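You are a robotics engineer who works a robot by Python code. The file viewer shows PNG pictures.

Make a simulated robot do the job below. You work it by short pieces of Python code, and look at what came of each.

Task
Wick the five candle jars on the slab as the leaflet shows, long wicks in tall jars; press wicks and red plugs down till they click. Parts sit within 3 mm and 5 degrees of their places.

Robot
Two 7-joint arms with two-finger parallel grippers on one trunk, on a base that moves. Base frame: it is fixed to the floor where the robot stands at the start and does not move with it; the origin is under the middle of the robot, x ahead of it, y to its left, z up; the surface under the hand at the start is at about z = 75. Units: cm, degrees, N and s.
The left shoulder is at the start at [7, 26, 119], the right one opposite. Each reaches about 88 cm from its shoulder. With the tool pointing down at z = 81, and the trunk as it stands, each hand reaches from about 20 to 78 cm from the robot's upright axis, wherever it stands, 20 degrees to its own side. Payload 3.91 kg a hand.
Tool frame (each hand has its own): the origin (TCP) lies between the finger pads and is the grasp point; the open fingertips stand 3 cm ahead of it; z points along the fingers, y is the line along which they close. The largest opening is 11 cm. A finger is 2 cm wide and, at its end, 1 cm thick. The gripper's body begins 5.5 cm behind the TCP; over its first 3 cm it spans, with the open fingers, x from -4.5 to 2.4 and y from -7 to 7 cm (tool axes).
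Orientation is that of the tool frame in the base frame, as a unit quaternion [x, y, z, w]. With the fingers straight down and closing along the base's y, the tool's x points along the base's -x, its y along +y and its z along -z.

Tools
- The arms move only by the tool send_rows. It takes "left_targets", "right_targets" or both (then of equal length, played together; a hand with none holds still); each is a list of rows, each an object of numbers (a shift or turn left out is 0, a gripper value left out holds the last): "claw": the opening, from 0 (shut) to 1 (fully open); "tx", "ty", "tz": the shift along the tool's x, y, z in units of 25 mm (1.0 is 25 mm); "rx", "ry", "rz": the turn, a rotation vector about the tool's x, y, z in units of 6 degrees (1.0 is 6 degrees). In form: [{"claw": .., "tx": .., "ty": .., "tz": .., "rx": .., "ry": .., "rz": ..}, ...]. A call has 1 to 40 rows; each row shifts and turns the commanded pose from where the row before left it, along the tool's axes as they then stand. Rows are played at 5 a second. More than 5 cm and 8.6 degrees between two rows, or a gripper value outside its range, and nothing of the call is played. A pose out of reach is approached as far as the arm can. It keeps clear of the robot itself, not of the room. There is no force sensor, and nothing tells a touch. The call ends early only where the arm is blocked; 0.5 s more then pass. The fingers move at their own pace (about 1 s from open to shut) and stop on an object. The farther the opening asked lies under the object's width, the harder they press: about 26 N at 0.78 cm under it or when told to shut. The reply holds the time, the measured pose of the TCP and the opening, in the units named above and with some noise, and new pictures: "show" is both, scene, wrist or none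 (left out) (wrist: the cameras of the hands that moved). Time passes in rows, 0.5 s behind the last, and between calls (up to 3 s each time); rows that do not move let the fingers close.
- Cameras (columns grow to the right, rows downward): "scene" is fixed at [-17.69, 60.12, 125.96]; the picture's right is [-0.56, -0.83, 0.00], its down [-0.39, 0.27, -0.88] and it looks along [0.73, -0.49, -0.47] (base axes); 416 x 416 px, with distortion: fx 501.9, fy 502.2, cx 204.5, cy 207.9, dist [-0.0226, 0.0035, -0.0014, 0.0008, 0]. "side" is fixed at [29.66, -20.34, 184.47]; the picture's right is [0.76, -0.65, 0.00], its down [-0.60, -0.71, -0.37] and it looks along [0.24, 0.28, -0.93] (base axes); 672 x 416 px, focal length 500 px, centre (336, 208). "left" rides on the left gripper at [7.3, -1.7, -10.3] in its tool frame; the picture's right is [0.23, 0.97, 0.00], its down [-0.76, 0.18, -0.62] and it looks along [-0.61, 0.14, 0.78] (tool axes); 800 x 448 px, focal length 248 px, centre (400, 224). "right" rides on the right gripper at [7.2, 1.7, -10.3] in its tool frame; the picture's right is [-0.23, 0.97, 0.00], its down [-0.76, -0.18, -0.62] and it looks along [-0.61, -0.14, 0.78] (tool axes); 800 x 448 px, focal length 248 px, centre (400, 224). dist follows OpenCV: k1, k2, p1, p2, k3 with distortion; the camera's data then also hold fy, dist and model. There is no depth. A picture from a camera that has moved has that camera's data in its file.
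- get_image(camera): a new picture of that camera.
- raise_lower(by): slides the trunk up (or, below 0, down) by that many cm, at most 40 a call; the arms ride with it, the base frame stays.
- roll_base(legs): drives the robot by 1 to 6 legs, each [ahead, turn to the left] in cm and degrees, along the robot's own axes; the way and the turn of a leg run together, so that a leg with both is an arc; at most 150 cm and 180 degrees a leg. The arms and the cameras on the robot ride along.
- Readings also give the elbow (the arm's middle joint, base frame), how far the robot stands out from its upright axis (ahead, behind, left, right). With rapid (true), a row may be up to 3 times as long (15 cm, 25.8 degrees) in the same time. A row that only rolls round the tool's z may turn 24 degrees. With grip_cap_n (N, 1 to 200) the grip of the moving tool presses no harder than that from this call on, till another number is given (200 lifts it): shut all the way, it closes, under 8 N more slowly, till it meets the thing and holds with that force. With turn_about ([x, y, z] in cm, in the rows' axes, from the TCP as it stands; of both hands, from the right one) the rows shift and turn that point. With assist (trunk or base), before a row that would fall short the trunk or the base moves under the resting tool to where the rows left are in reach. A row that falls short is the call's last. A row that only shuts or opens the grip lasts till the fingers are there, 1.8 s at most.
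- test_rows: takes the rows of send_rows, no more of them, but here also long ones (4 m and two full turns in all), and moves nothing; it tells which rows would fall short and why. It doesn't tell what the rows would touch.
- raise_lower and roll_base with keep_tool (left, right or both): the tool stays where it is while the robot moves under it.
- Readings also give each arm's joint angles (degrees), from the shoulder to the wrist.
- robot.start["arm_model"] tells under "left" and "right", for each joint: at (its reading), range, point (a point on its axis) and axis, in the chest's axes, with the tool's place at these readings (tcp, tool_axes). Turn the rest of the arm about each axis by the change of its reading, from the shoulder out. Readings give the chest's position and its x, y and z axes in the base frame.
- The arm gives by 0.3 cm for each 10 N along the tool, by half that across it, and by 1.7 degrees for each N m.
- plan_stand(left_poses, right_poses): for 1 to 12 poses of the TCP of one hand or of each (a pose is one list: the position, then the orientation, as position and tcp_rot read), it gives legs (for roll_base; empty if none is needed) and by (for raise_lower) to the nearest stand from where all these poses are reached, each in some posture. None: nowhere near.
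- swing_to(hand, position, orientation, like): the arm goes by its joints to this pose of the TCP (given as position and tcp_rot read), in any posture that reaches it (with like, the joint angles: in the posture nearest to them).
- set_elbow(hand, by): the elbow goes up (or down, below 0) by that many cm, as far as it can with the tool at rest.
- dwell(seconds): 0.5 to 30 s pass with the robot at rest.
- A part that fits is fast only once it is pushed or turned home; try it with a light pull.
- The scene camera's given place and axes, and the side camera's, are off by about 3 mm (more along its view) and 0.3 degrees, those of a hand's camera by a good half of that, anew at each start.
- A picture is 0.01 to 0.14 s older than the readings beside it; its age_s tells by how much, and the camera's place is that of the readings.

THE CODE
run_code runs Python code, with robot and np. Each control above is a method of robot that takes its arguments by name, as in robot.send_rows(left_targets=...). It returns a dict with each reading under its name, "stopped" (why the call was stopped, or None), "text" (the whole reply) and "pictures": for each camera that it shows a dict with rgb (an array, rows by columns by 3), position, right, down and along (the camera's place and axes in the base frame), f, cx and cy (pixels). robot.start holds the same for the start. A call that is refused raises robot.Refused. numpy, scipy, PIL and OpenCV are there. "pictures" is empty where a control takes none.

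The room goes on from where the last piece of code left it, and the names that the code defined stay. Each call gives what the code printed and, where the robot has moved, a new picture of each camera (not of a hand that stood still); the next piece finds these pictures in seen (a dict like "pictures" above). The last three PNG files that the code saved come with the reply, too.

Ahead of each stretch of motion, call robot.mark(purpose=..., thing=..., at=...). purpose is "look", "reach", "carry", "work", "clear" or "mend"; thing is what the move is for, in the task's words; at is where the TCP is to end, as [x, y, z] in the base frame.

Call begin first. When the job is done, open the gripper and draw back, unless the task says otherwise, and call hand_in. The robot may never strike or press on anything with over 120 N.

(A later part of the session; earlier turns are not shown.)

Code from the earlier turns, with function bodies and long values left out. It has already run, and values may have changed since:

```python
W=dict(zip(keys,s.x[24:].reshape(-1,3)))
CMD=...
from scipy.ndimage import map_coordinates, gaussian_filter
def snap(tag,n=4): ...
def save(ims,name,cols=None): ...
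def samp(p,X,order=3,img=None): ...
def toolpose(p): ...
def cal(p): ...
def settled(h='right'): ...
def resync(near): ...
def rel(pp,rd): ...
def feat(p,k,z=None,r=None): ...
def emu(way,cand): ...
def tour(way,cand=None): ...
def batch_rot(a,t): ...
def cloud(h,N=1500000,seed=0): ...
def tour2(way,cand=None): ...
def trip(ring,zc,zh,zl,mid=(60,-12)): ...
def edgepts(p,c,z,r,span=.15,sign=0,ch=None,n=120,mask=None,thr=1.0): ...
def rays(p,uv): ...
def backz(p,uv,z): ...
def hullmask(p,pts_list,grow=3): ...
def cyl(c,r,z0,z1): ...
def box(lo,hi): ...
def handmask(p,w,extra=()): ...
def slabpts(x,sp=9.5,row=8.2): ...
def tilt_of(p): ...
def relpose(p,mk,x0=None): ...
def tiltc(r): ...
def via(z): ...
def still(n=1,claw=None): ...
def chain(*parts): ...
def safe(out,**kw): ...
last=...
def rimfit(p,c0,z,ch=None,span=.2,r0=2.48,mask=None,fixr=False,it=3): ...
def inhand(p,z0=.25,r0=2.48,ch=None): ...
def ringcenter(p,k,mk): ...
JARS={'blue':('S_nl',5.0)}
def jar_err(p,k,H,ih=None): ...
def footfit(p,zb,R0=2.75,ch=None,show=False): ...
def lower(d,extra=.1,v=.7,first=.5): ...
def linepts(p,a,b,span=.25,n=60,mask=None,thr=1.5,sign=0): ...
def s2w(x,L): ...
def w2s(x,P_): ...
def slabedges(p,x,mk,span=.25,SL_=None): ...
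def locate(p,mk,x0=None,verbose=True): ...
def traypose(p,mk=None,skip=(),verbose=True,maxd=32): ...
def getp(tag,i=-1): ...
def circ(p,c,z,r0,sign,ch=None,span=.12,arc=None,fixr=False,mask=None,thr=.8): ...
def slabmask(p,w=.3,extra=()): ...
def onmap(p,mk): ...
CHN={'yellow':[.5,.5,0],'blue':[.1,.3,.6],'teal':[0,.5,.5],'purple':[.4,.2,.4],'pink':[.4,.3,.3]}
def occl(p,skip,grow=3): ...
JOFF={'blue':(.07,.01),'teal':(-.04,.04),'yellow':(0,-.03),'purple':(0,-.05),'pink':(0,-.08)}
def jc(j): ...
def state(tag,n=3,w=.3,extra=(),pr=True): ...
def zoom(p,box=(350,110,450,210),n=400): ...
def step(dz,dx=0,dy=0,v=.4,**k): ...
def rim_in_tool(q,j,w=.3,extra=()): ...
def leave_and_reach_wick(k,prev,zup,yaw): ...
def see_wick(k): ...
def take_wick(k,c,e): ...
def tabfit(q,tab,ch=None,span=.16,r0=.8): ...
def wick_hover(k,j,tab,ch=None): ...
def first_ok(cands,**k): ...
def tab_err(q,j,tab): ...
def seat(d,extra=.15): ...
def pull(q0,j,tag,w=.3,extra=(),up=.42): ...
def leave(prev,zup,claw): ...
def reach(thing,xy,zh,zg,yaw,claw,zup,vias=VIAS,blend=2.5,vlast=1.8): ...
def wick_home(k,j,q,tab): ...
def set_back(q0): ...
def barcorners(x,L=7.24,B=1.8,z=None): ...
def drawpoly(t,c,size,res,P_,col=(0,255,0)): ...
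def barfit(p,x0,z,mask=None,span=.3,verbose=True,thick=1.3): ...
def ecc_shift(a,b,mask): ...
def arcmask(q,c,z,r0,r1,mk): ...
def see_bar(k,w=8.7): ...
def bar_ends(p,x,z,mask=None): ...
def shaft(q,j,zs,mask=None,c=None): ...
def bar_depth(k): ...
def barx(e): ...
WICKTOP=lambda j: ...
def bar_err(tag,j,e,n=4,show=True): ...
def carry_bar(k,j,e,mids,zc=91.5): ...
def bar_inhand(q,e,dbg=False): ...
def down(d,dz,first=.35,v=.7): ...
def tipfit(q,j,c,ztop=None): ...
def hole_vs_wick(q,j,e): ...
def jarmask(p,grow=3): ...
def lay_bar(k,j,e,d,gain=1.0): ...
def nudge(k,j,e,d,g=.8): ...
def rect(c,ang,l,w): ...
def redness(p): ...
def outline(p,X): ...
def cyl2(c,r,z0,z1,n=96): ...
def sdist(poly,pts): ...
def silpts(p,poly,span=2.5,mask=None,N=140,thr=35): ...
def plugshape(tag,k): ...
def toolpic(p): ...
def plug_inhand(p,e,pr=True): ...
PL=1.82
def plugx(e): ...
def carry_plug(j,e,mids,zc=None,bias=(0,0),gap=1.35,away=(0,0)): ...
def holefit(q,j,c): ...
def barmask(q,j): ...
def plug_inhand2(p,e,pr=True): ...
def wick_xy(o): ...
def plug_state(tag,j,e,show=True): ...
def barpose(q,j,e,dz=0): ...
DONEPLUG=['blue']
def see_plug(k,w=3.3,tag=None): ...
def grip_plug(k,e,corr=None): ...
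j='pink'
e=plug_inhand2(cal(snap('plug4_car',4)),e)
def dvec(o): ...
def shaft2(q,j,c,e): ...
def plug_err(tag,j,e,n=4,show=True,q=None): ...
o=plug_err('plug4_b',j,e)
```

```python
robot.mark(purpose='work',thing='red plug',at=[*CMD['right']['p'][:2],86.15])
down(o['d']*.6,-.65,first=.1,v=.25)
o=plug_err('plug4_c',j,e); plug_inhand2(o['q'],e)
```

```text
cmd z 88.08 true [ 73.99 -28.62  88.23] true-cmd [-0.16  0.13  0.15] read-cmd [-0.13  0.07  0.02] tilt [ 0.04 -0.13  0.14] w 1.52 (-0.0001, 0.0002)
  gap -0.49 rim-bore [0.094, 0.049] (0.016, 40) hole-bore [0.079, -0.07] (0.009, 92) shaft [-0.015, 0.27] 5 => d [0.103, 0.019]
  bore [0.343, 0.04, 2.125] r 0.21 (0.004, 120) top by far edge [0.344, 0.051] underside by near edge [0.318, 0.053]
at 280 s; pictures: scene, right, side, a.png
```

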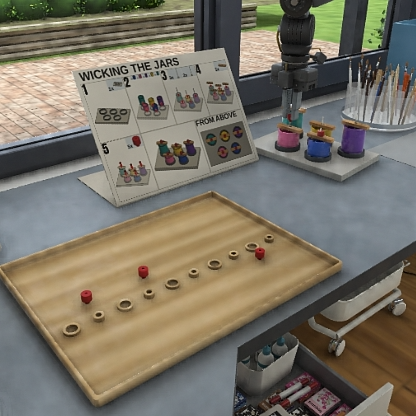

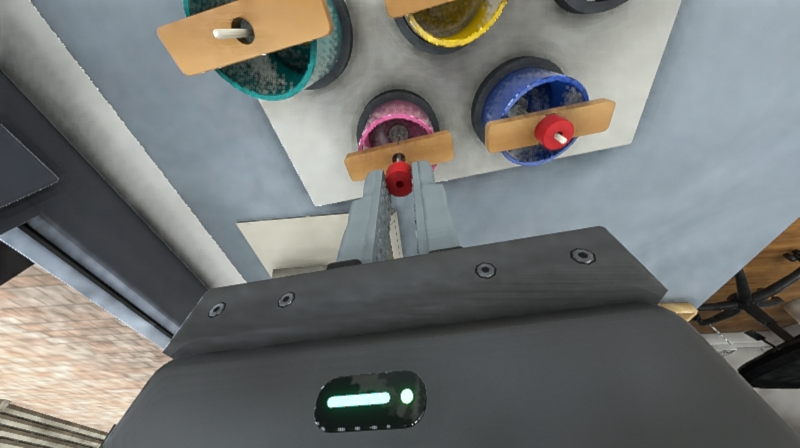

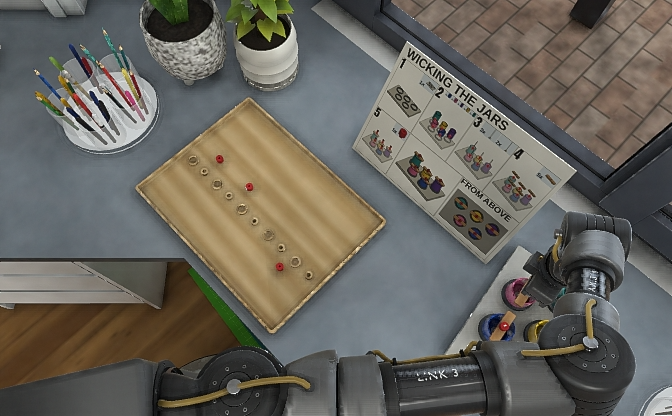

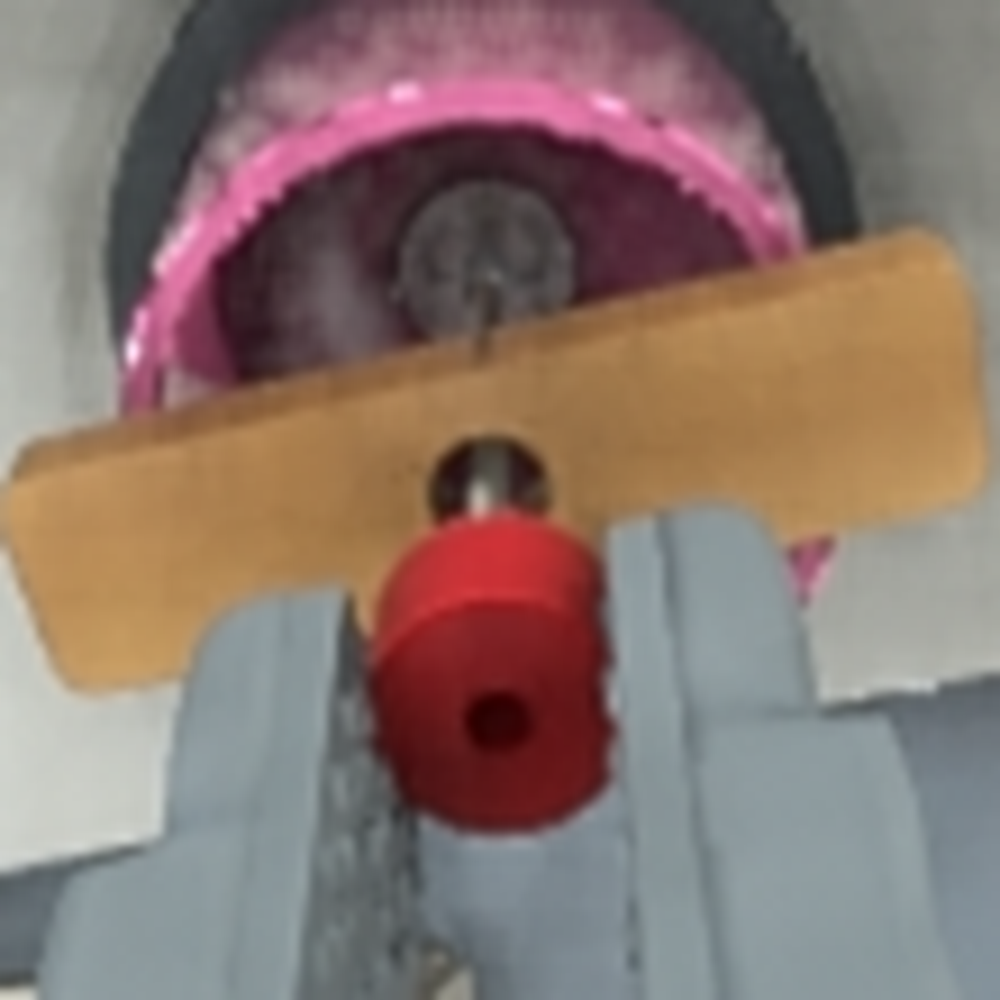

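```python
down([.08,0],-1.8,first=.4,v=.45)
o=plug_state('plug4_d',j,e)
```

```text
cmd z 86.28 true [ 74.12 -28.64  86.36] true-cmd [-0.1   0.11  0.08] read-cmd [-0.07 -0.01  0.12] tilt [-0.07  0.02  0.18] w 1.52 (-0.0002, 0.0002)
  head above bar 0.22 rim-bore [0.01, 0.06] (0.016, 39) jar off ring [-0.04 -0.16]
  bore [0.357, 0.047, 2.125] r 0.27 (0.025, 103) top by far edge [0.332, 0.051] underside by near edge [0.317, 0.046]
at 282 s; pictures: scene, right, side, a.png
```

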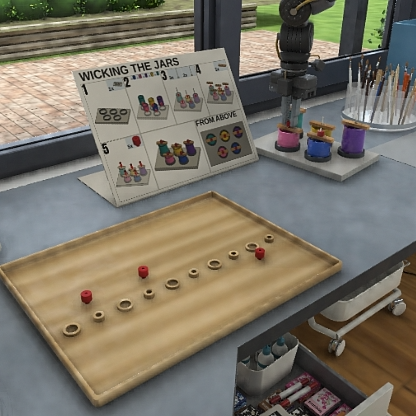

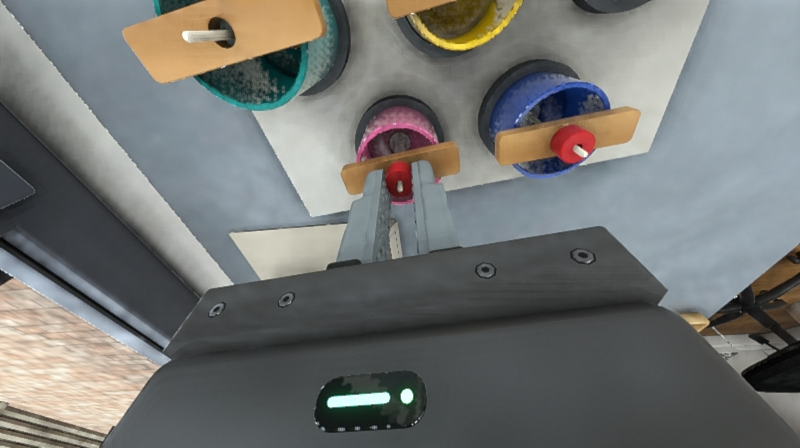

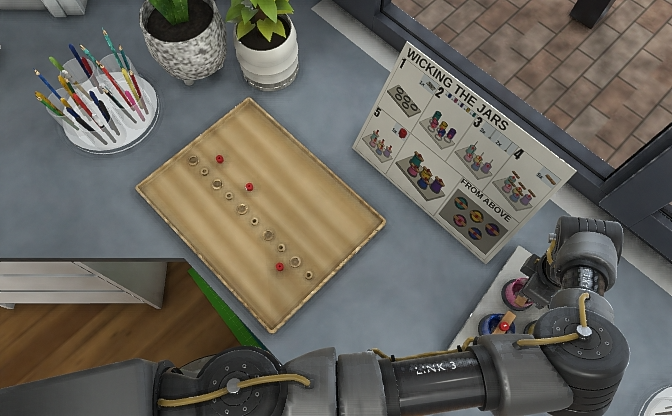

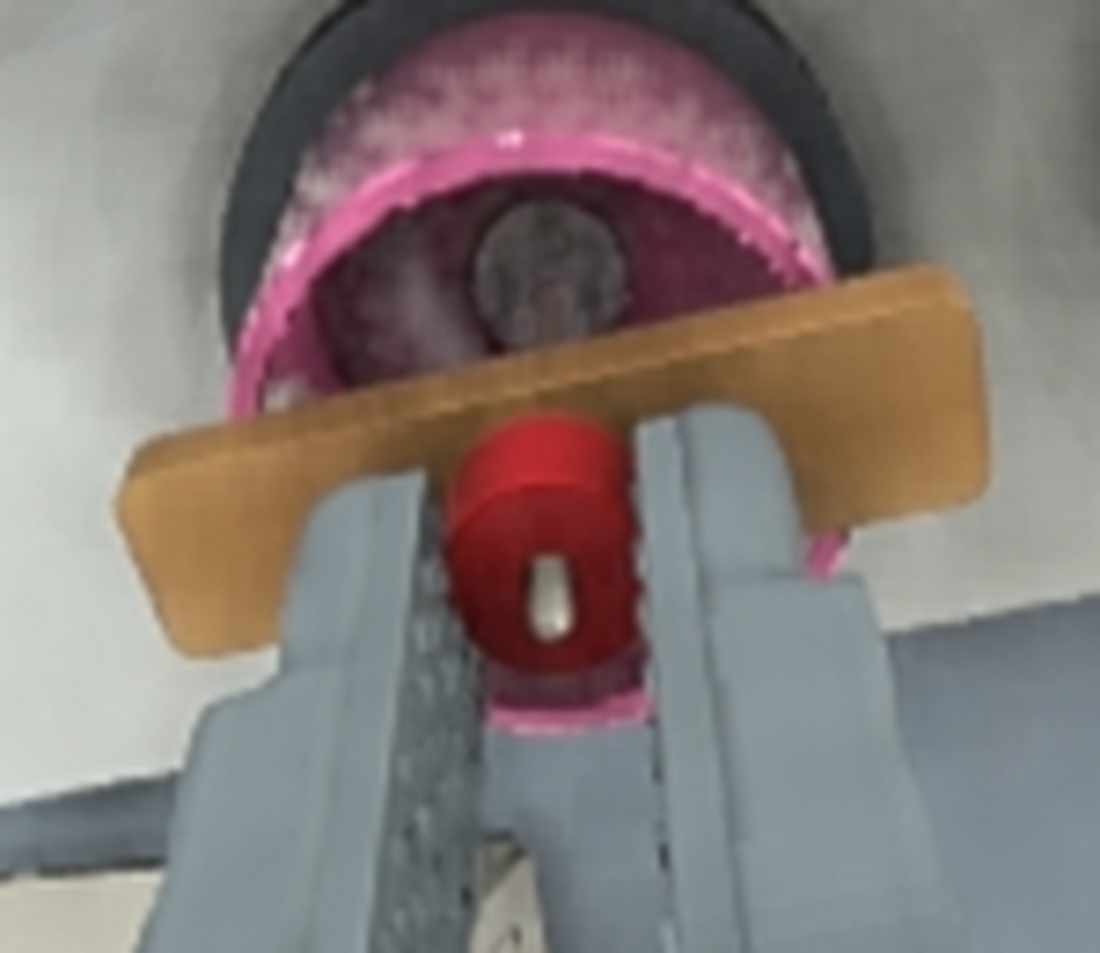

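```python
def press_pull(k,j,e,o,force=.8):
    zs=toolpose(o['q'])[0][2]-o['up']-.04
    step(zs-force-CMD['right']['p'][2],*(o['d']*.4),v=.3); o2=plug_state(k+'_p',j,e,show=False)
    if o2['up']>.1: save([zoom(o2['q'],(330,90,470,225),1000)],'a.png'); print('NOT HOME'); return o2,None
    step(toolpose(o2['q'])[0][2]+.32-CMD['right']['p'][2],v=.6); o3=plug_state(k+'_pull',j,e,show=False)
    print('far edge of bar in hand',barpose(o2['q'],j,e),barpose(o3['q'],j,e))
    save([zoom(x['q'],(330,90,470,225),850) for x in(o2,o3)],'a.png'); return o2,o3
o2,o3=press_pull('plug4',j,e,o)
```

```text
cmd z 85.30 true [ 74.13 -28.63  86.09] true-cmd [-0.1   0.1   0.79] read-cmd [-0.19  0.03  0.76] tilt [-0.13 -0.47  0.1 ] w 1.51 (0.0002, -0.0021)
  head above bar -0.05 rim-bore [-0.002, 0.077] (0.013, 45) jar off ring [-0.02 -0.13]
  bore [0.456, 0.05, 2.125] r 0.22 (0.014, 118) top by far edge [0.313, 0.031] underside by near edge [0.37, -0.032]
  cmd z 86.41 true [ 74.07 -28.59  86.53] true-cmd [-0.16  0.14  0.12] read-cmd [-0.06  0.04  0.19] tilt [ 0.03 -0.04  0.12] w 1.51 (-0.0001, -0.0002)
  head above bar 0.38 rim-bore [0.076, 0.015] (0.016, 40) jar off ring [-0.02 -0.15]
  bore [0.314, 0.109, 2.125] r 0.14 (0.019, 118) top by far edge [0.307, 0.031] underside by near edge [0.391, -0.043]
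far edge of bar in hand [ 0.01 -0.07] [ 0.   -0.07]
at 284 s; pictures: scene, side, a.png
```

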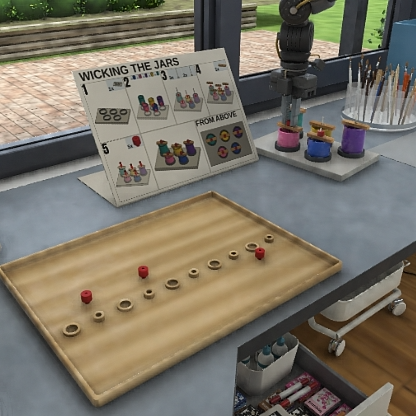

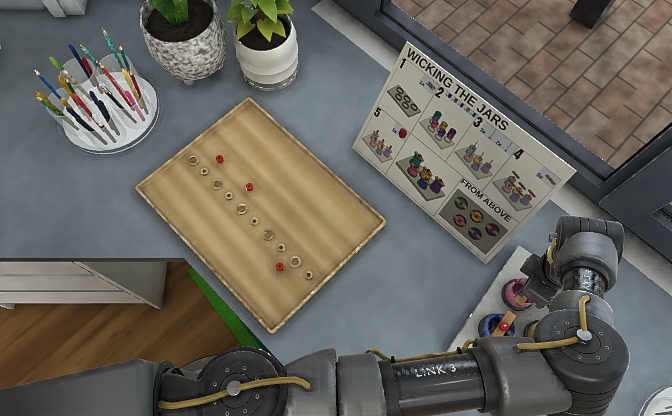

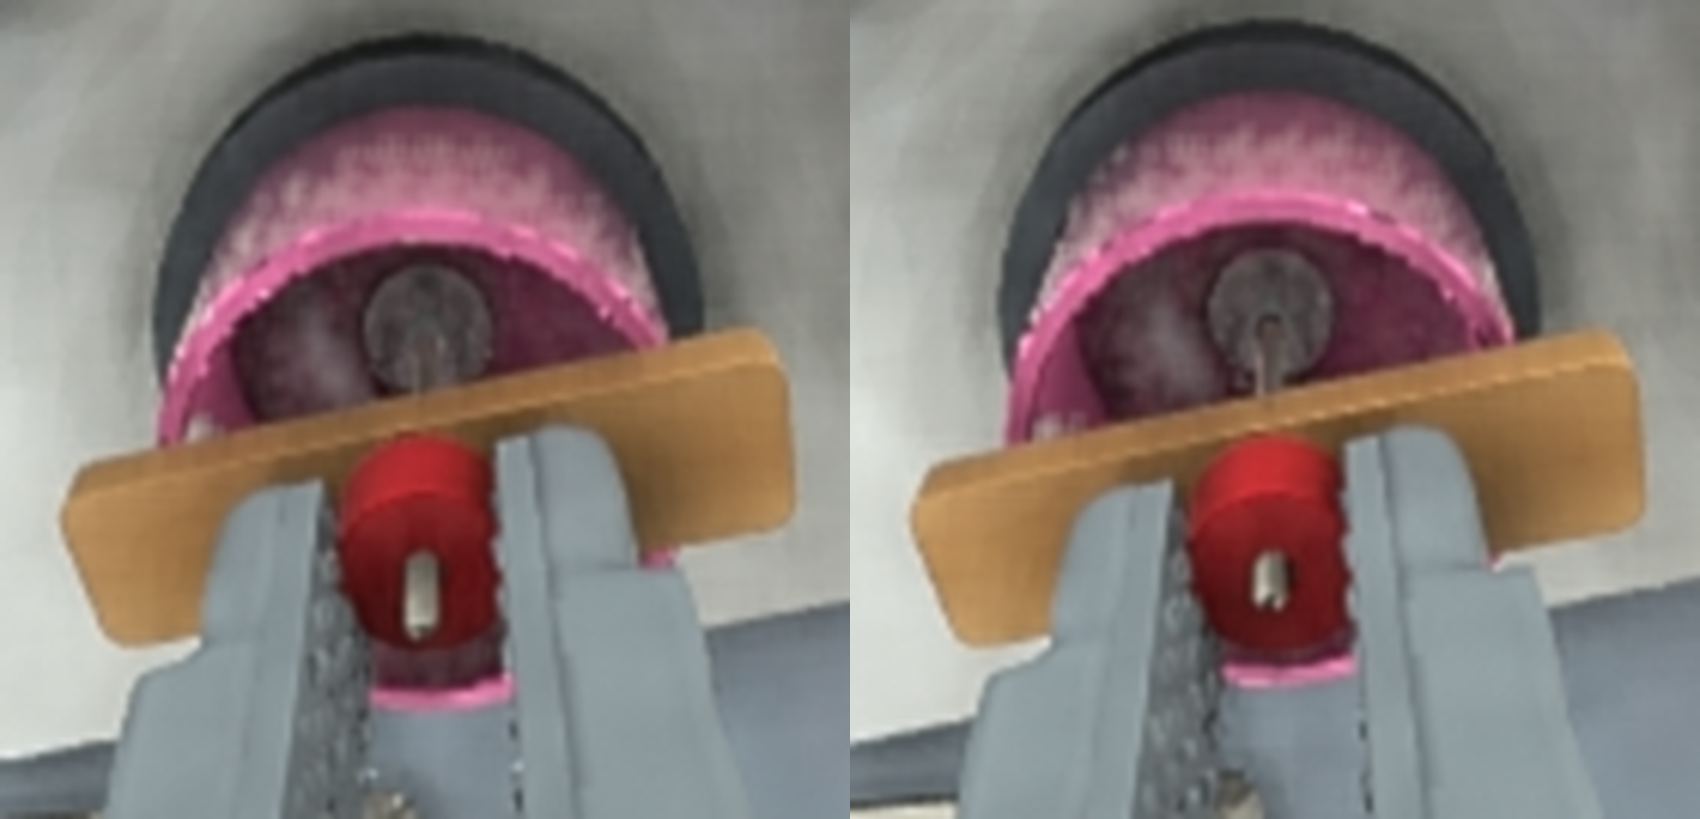

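```python
print({k_:W[k_].round(1).tolist() for k_ in W if 'ring' in k_})
def back(k,j,e,o2,o3):
    step(toolpose(o2['q'])[0][2]-.11-CMD['right']['p'][2],*(o3['d']*.5),v=.5); o4=plug_state(k+'_set',j,e,show=False); DONEPLUG.append(j); return o4
o4=back('plug4',j,e,o2,o3)
assert abs(o4['up'])<.1
leave('red plug',90,.3)
k='plug5'; yw=-195
r=reach('red plug',W[k][:2]+[.1,-.08],84,79.28,yw,.3,89.5,vias=[(56,-12,88),(54,-14,88),(58,-10,89),(50,-16,88)],vlast=1.4)
e=see_plug(k)
```

```text
{'ring2': [40.6, 31.0, 76.3], 'ring3': [41.3, 22.1, 76.3], 'ring4': [42.1, 13.1, 76.3], 'ring5': [42.8, 4.2, 76.3], 'ring1': [39.9, 40.0, 76.3]}
  cmd z 85.98 true [ 74.14 -28.57  86.07] true-cmd [-0.13  0.15  0.08] read-cmd [-0.05  0.03  0.06] tilt [-0.24  0.06  0.17] w 1.51 (-0.0001, 0.0001)
  head above bar -0.08 rim-bore [0.02, 0.039] (0.02, 45) jar off ring [-0.02 -0.12]
  bore [0.425, 0.058, 2.125] r 0.24 (0.017, 118) top by far edge [0.309, 0.029] underside by near edge [0.396, -0.049]
path 0 18 rows
t 289.0 pos [38.99, 9.47, 79.18] err [-0.2  -0.02 -0.1 ] rot err [-0.26 -0.2  -0.06] w 3.31 q [  73   47 -111  123  -67  -27   60] elb [ 57  -2 114] cz 123.83
traypose [-0.107, 0.033, 0.005, -0.07, -0.005, 0.054] [('plug1', [-0.0, -0.1]), ('plug2', [-0.1, 0.1]), ('plug5', [-0.1, -0.0]), ('ring1', [0.1, -0.0]), ('ring2', [0.1, -0.0]), ('ring3', [0.1, 0.1]), ('ring4', [-0.0, 0.1]), ('ring5', [0.0, -0.0])]
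bore in tool [0.21 0.03 1.94] r 0.21 con 92 true-cmd [-0.3   0.17 -0.04] [-0.29 -0.15 -0.05]
  bore [0.208, 0.032, 1.937] r 0.21 (0.003, 120) top by far edge [0.206, 0.027] underside by near edge [0.177, 0.021]
at 289 s; pictures: scene, right, side, a.png
```

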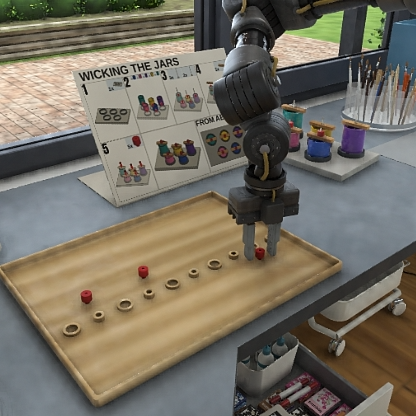

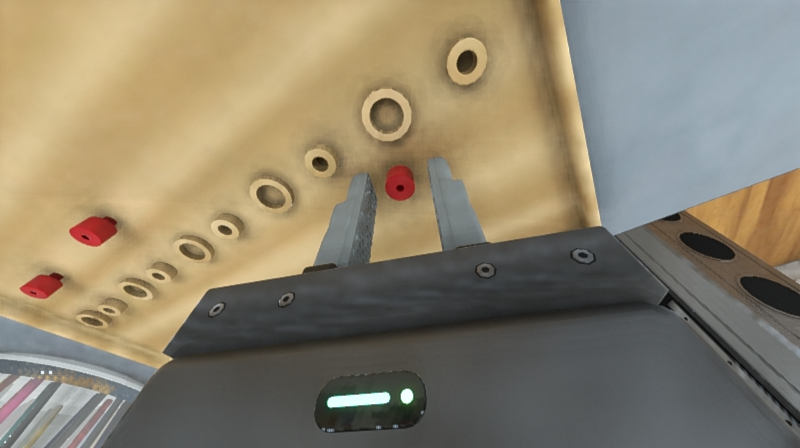

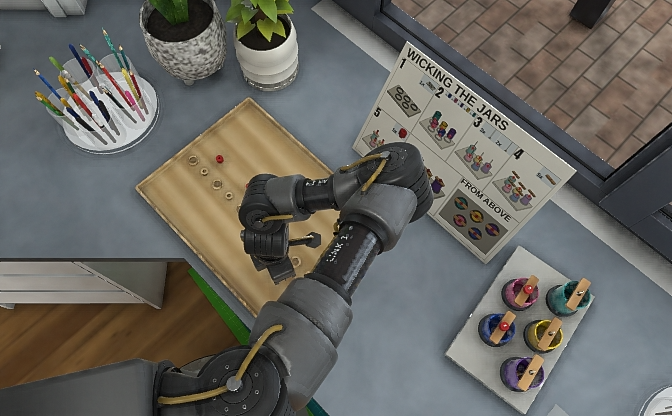

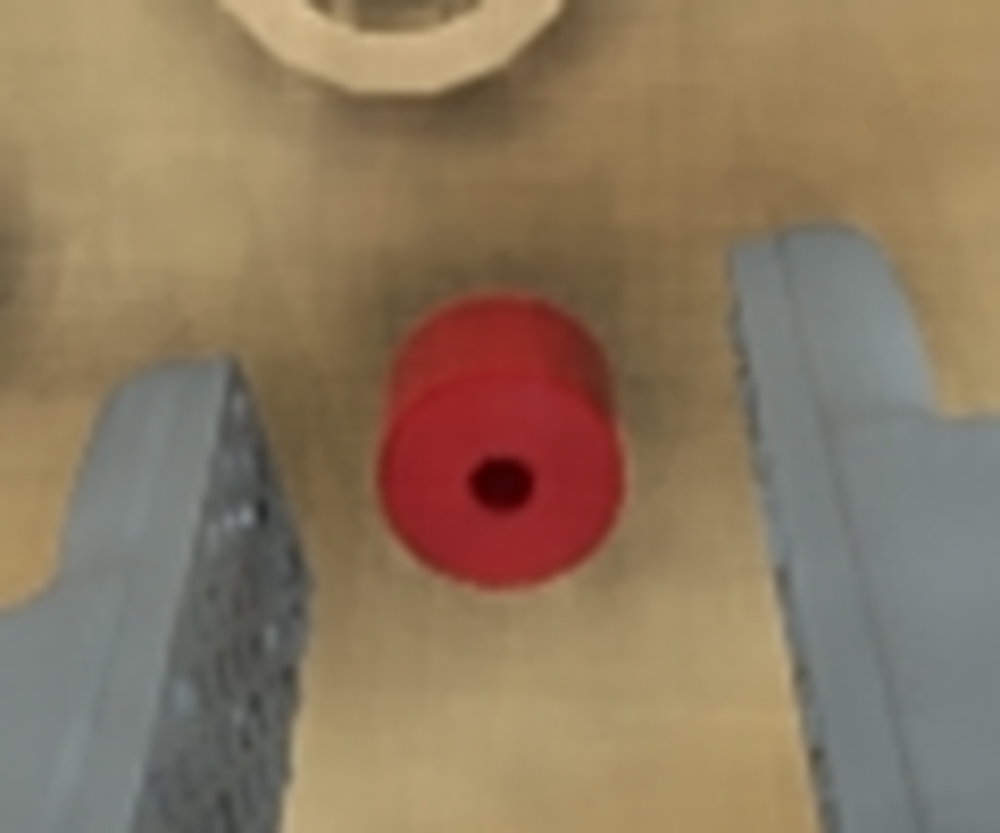

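```python
e=grip_plug(k,e,corr=[.05,0,-.1])
assert abs(e[1]-.047)<.04 and abs(last['right_gripper_width']-1.52)<.1
j='teal'
r=carry_plug(j,e,[[(58,-14,89),(70,-26,93)],[(56,-14,88.5),(68,-27,93)],[(54,-14,89),(68,-27,93)]],bias=(.12,-.12),gap=.55,zc=93.3)
e=plug_inhand2(cal(snap('plug5_car',4)),e); o=plug_err('plug5_hover',j,e)
```

```text
t 290.2 pos [39.06, 9.44, 79.39] err [-0.18 -0.03  0.01] rot err [-0.14 -0.21  0.05] w 1.49 q [  73   47 -111  123  -67  -27   60] elb [ 58  -2 114] cz 123.83
dz 0.089 read 0.018
  bore [0.137, 0.055, 2.026] r 0.21 (0.005, 120) top by far edge [0.131, 0.054] underside by near edge [0.104, 0.043]
path 0 20 rows
t 294.8 pos [80.45, -35.83, 91.8] err [-0.11  0.02  0.13] rot err [ 0.27 -0.22  0.2 ] w 1.49 q [ 63  86 -98  21 -74  31 -10] elb [ 58 -27 121] cz 124.25
  bore [0.151, 0.052, 2.026] r 0.21 (0.004, 120) top by far edge [0.162, 0.062] underside by near edge [0.126, 0.048]
  cmd z 91.67 true [ 80.38 -35.75  91.88] true-cmd [-0.18  0.11  0.21] read-cmd [-0.11  0.02  0.13] tilt [ 0.31 -0.02  0.32] w 1.49 (0.0004, -0.0001)
  gap 0.76 rim-bore [0.096, -0.019] (0.011, 40) hole-bore [0.08, -0.063] (0.011, 92) shaft [0.01, 0.26] 12 => d [0.079, -0.03]
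at 295 s; pictures: scene, right, side, a.png
```

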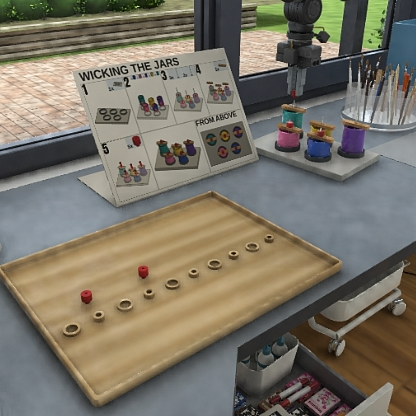

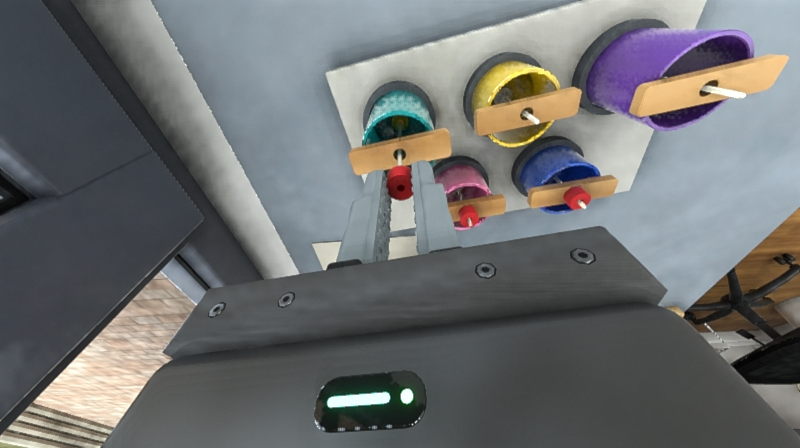

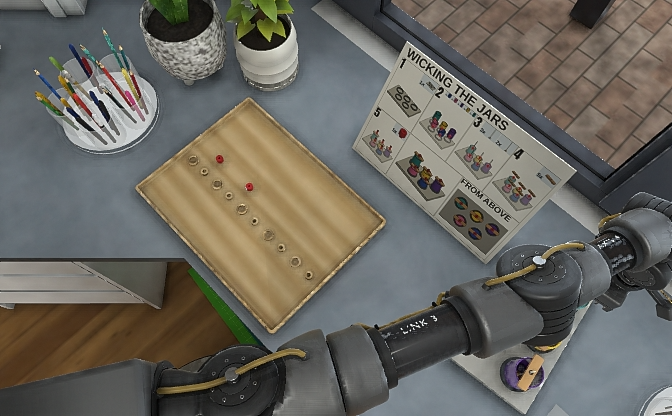

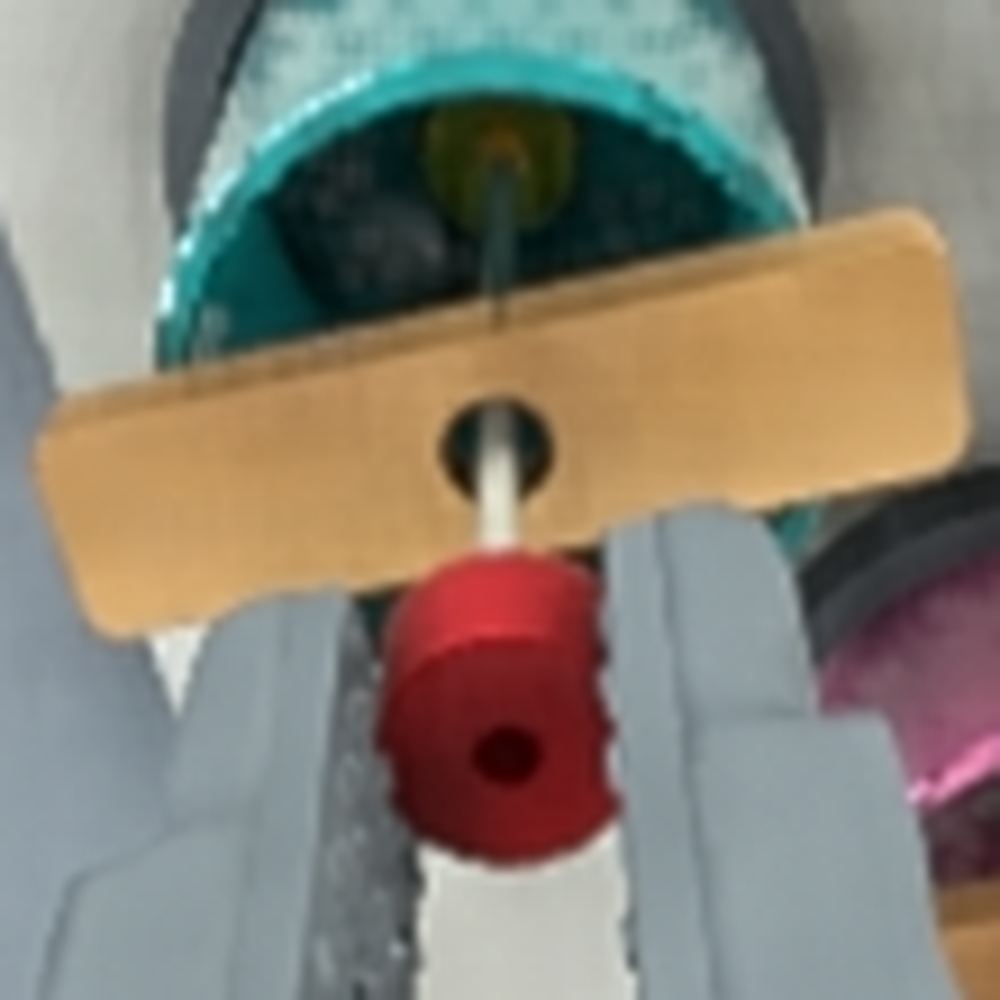

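```python
step(-(o['gap']-.27),.01,-.04,v=.3)
o=plug_err('plug5_a',j,e)
```

```text
cmd z 91.17 true [ 80.52 -35.76  91.28] true-cmd [-0.05  0.14  0.11] read-cmd [-0.07 -0.07 -0.04] tilt [ 0.24 -0.03  0.42] w 1.49 (-0.0002, 0.0004)
  gap 0.17 rim-bore [-0.043, 0.008] (0.021, 39) hole-bore [-0.067, -0.022] (0.012, 92) shaft [0.02, 0.32] 12 => d [-0.075, 0.001]
at 296 s; pictures: scene, right, side, a.png
```

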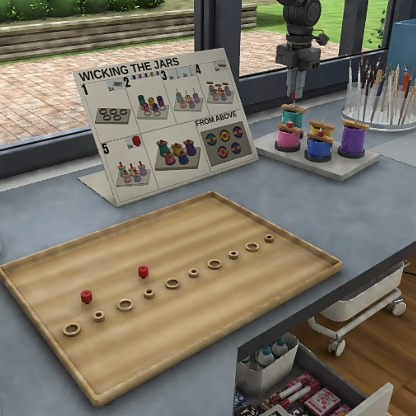

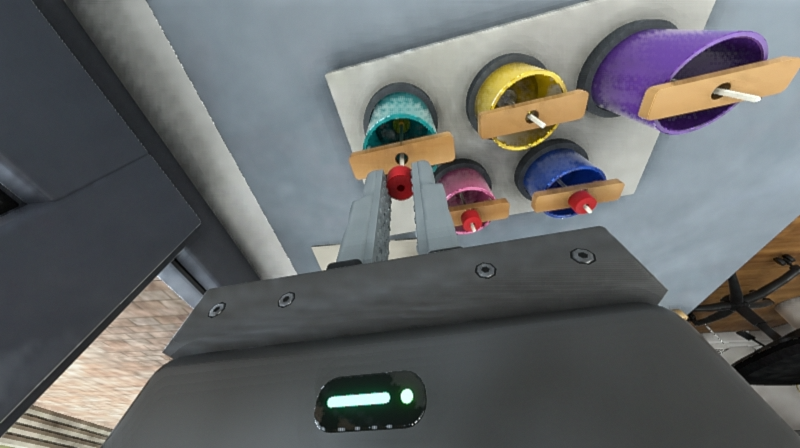

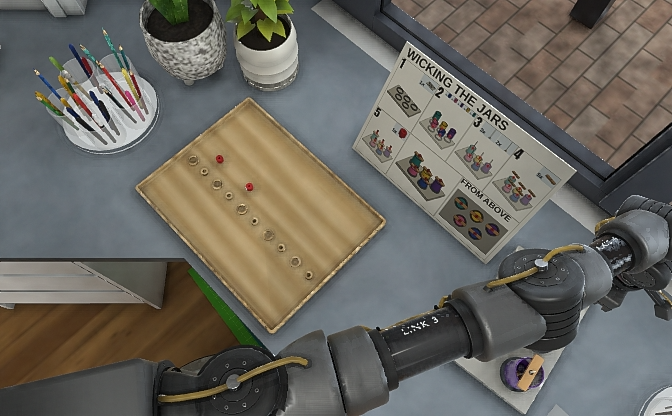

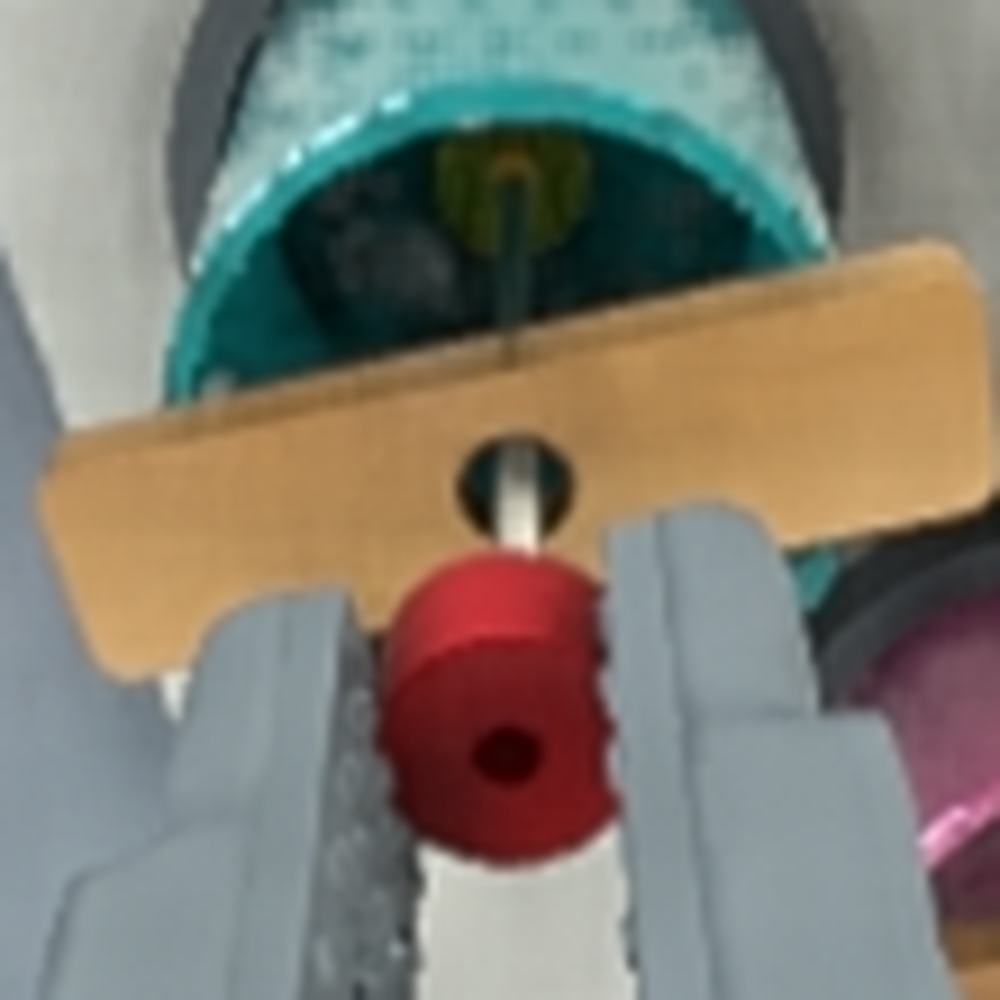

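```python
robot.mark(purpose='work',thing='red plug',at=[*CMD['right']['p'][:2],88.55])
down(o['d']*.6,-.68,first=.12,v=.25)
o=plug_err('plug5_c',j,e); plug_inhand2(o['q'],e)
```

```text
cmd z 90.49 true [ 80.46 -35.8   90.6 ] true-cmd [-0.06  0.1   0.11] read-cmd [ 0.01 -0.06  0.05] tilt [0.22 0.07 0.32] w 1.49 (0.0001, 0.0001)
  gap -0.51 rim-bore [0.02, 0.037] (0.014, 39) hole-bore [0.004, -0.011] (0.008, 91) shaft [0.015, 0.31] 5 => d [-0.003, 0.025]
  bore [0.153, 0.052, 2.026] r 0.21 (0.004, 120) top by far edge [0.162, 0.063] underside by near edge [0.121, 0.051]
at 297 s; pictures: scene, right, side, a.png
```

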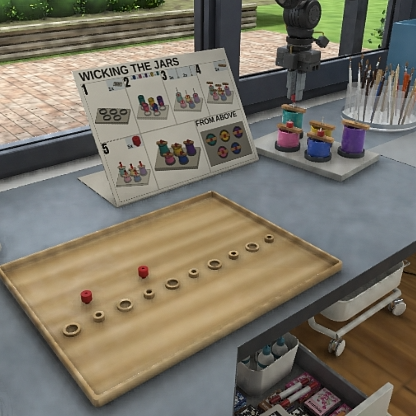

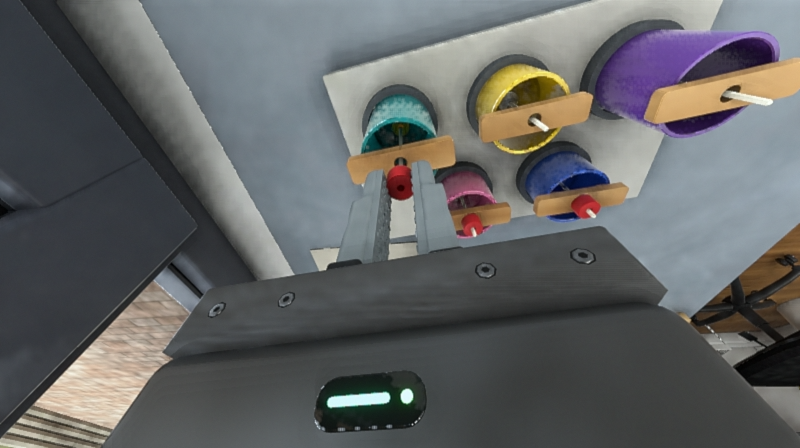

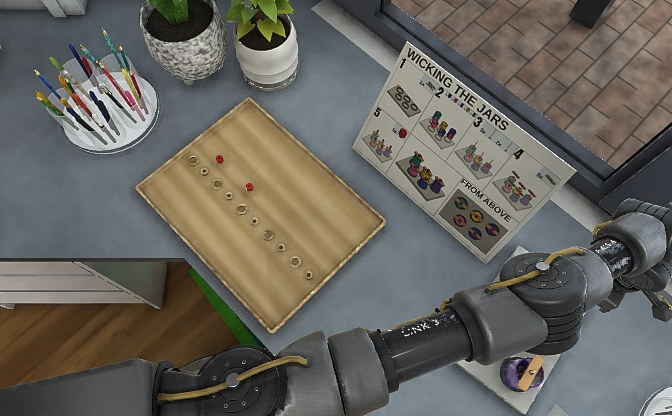

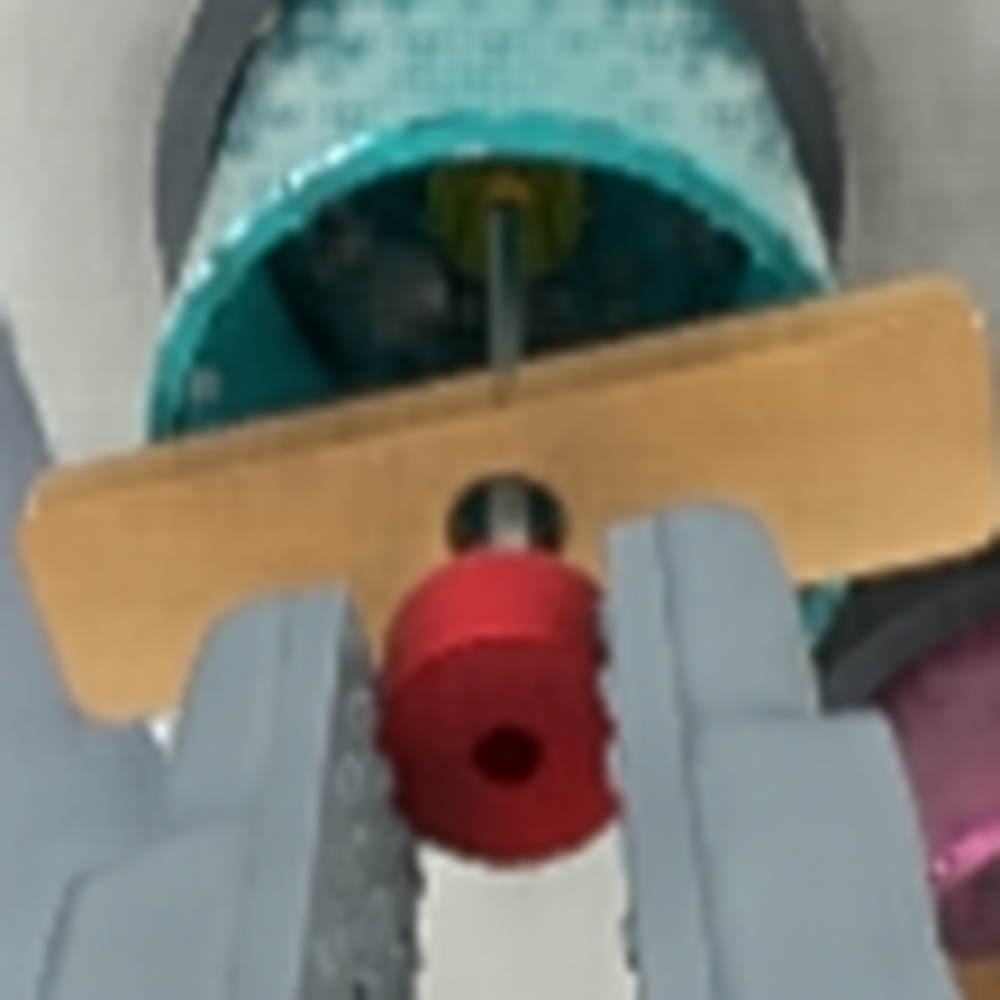

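```python
step(-1.8,0,.01,v=.45)
o=plug_state('plug5_d',j,e)
if o['up']<.42: o2,o3=press_pull('plug5',j,e,o)
```

```text
cmd z 88.69 true [ 80.42 -35.76  88.72] true-cmd [-0.1   0.13  0.03] read-cmd [-0.15  0.01 -0.02] tilt [0.27 0.05 0.37] w 1.49 (-0.0001, 0.0002)
  head above bar 0.17 rim-bore [0.066, 0.002] (0.013, 41) jar off ring [-0.05 -0.06]
  bore [0.2, 0.036, 2.026] r 0.27 (0.019, 111) top by far edge [0.144, 0.063] underside by near edge [0.108, 0.056]
  cmd z 87.71 true [ 80.36 -35.79  88.59] true-cmd [-0.19  0.09  0.88] read-cmd [-0.21 -0.04  0.95] tilt [ 0.12 -0.59  0.15] w 1.49 (0.0003, -0.0028)
  head above bar 0.04 rim-bore [0.048, 0.018] (0.011, 40) jar off ring [-0.09 -0.09]
  bore [0.269, 0.043, 2.026] r 0.23 (0.011, 110) top by far edge [0.148, 0.055] underside by near edge [0.201, -0.152]
  cmd z 88.91 true [ 80.44 -35.75  89.02] true-cmd [-0.12  0.13  0.11] read-cmd [-0.13 -0.06  0.06] tilt [ 0.17 -0.15  0.24] w 1.49 (-0.0001, -0.0002)
  head above bar 0.47 rim-bore [0.055, -0.005] (0.012, 41) jar off ring [-0.03 -0.07]
  bore [0.232, 0.056, 2.026] r 0.26 (0.01, 116) top by far edge [0.089, 0.09] underside by near edge [0.224, 0.107]
far edge of bar in hand [ 0.08 -0.05] [ 0.08 -0.04]
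at 300 s; pictures: scene, right, side, a.png
```

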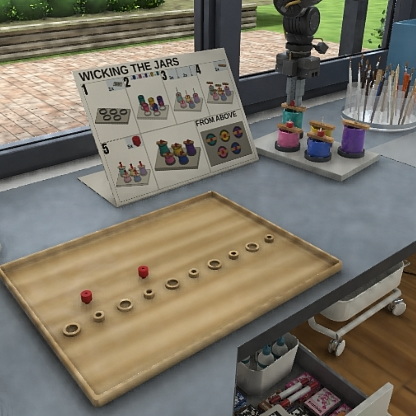

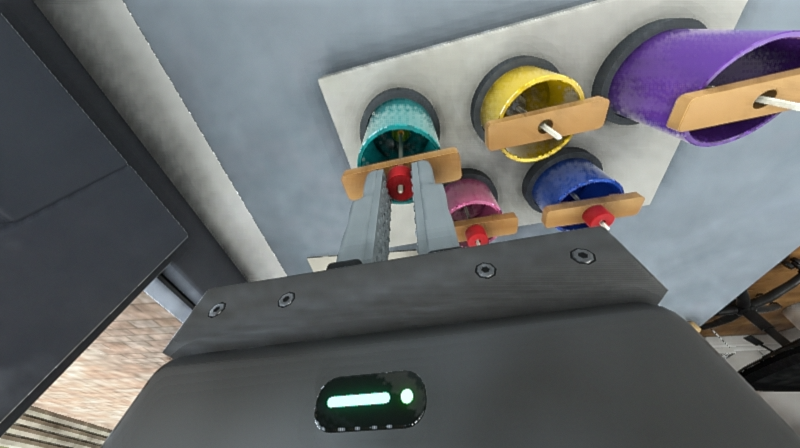

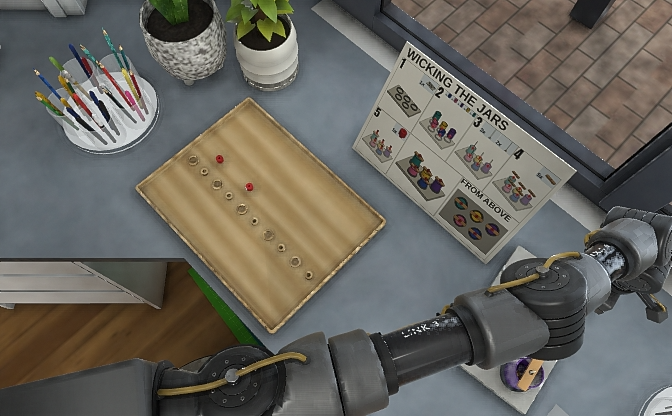

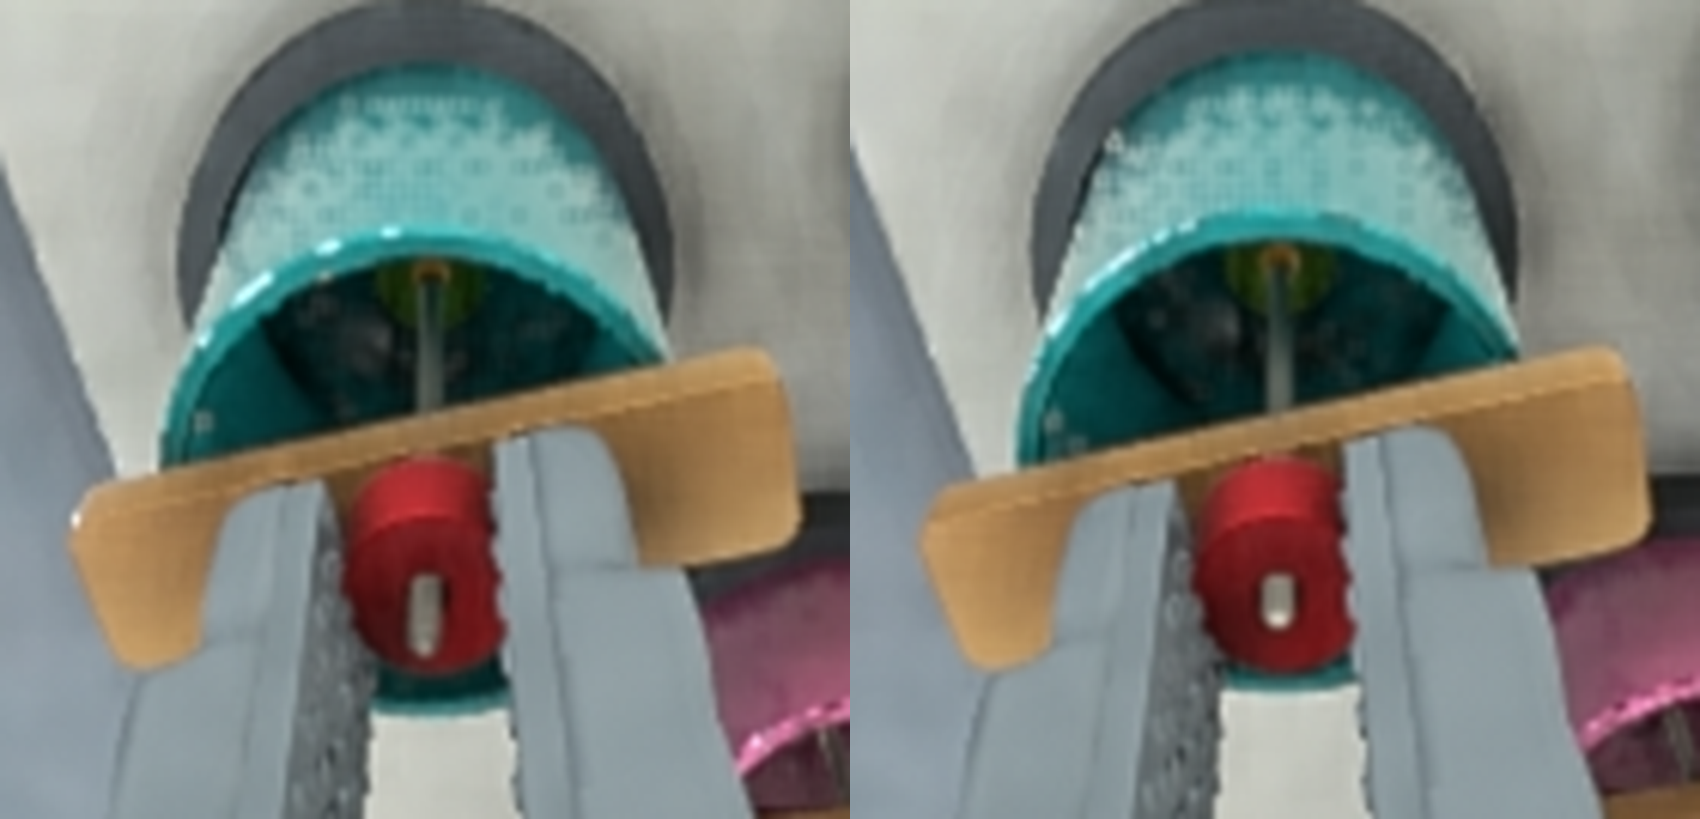

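```python
o4=back('plug5',j,e,o2,o3)
assert abs(o4['up'])<.11
leave('red plug',92,.3)
k='plug2'; yw=-180
r=reach('red plug',W[k][:2]+[.15,-.05],84,79.33,yw,.3,92,vias=[(58,-10,89),(56,-12,88),(54,-14,88),(62,-6,90),(50,-16,88)],vlast=1.4)
e=see_plug(k)
```

```text
cmd z 88.48 true [ 80.51 -35.74  88.59] true-cmd [-0.07  0.14  0.12] read-cmd [-0.1   0.01  0.09] tilt [ 0.23 -0.09  0.29] w 1.49 (-0.0001, 0.0002)
  head above bar 0.05 rim-bore [-0.032, -0.027] (0.011, 41) jar off ring [-0.05 -0.08]
  bore [0.207, 0.007, 2.026] r 0.17 (0.02, 106) top by far edge [0.145, 0.061] underside by near edge [0.198, -0.056]
path 0 24 rows
t 306.7 pos [45.71, 29.32, 79.38] err [-0.   -0.09  0.05] rot err [-0.11 -0.11 -0.  ] w 3.3 q [  79   28 -108   78  -65   -4   22] elb [ 52  10 116] cz 123.72
traypose [-0.176, 0.038, -0.072, -0.071, 0.011, -0.04] [('plug1', [0.0, -0.3]), ('plug2', [-0.2, 0.1]), ('ring2', [0.2, -0.0]), ('ring3', [-0.0, 0.1]), ('ring4', [0.0, 0.0])]
bore in tool [0.07 0.01 2.07] r 0.21 con 77 true-cmd [-0.22  0.05  0.05] [-0.23 -0.11  0.15]
  bore [0.068, -0.003, 2.073] r 0.21 (0.006, 120) top by far edge [0.075, -0.013] underside by near edge [0.052, -0.018]
at 307 s; pictures: scene, right, side, a.png
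```

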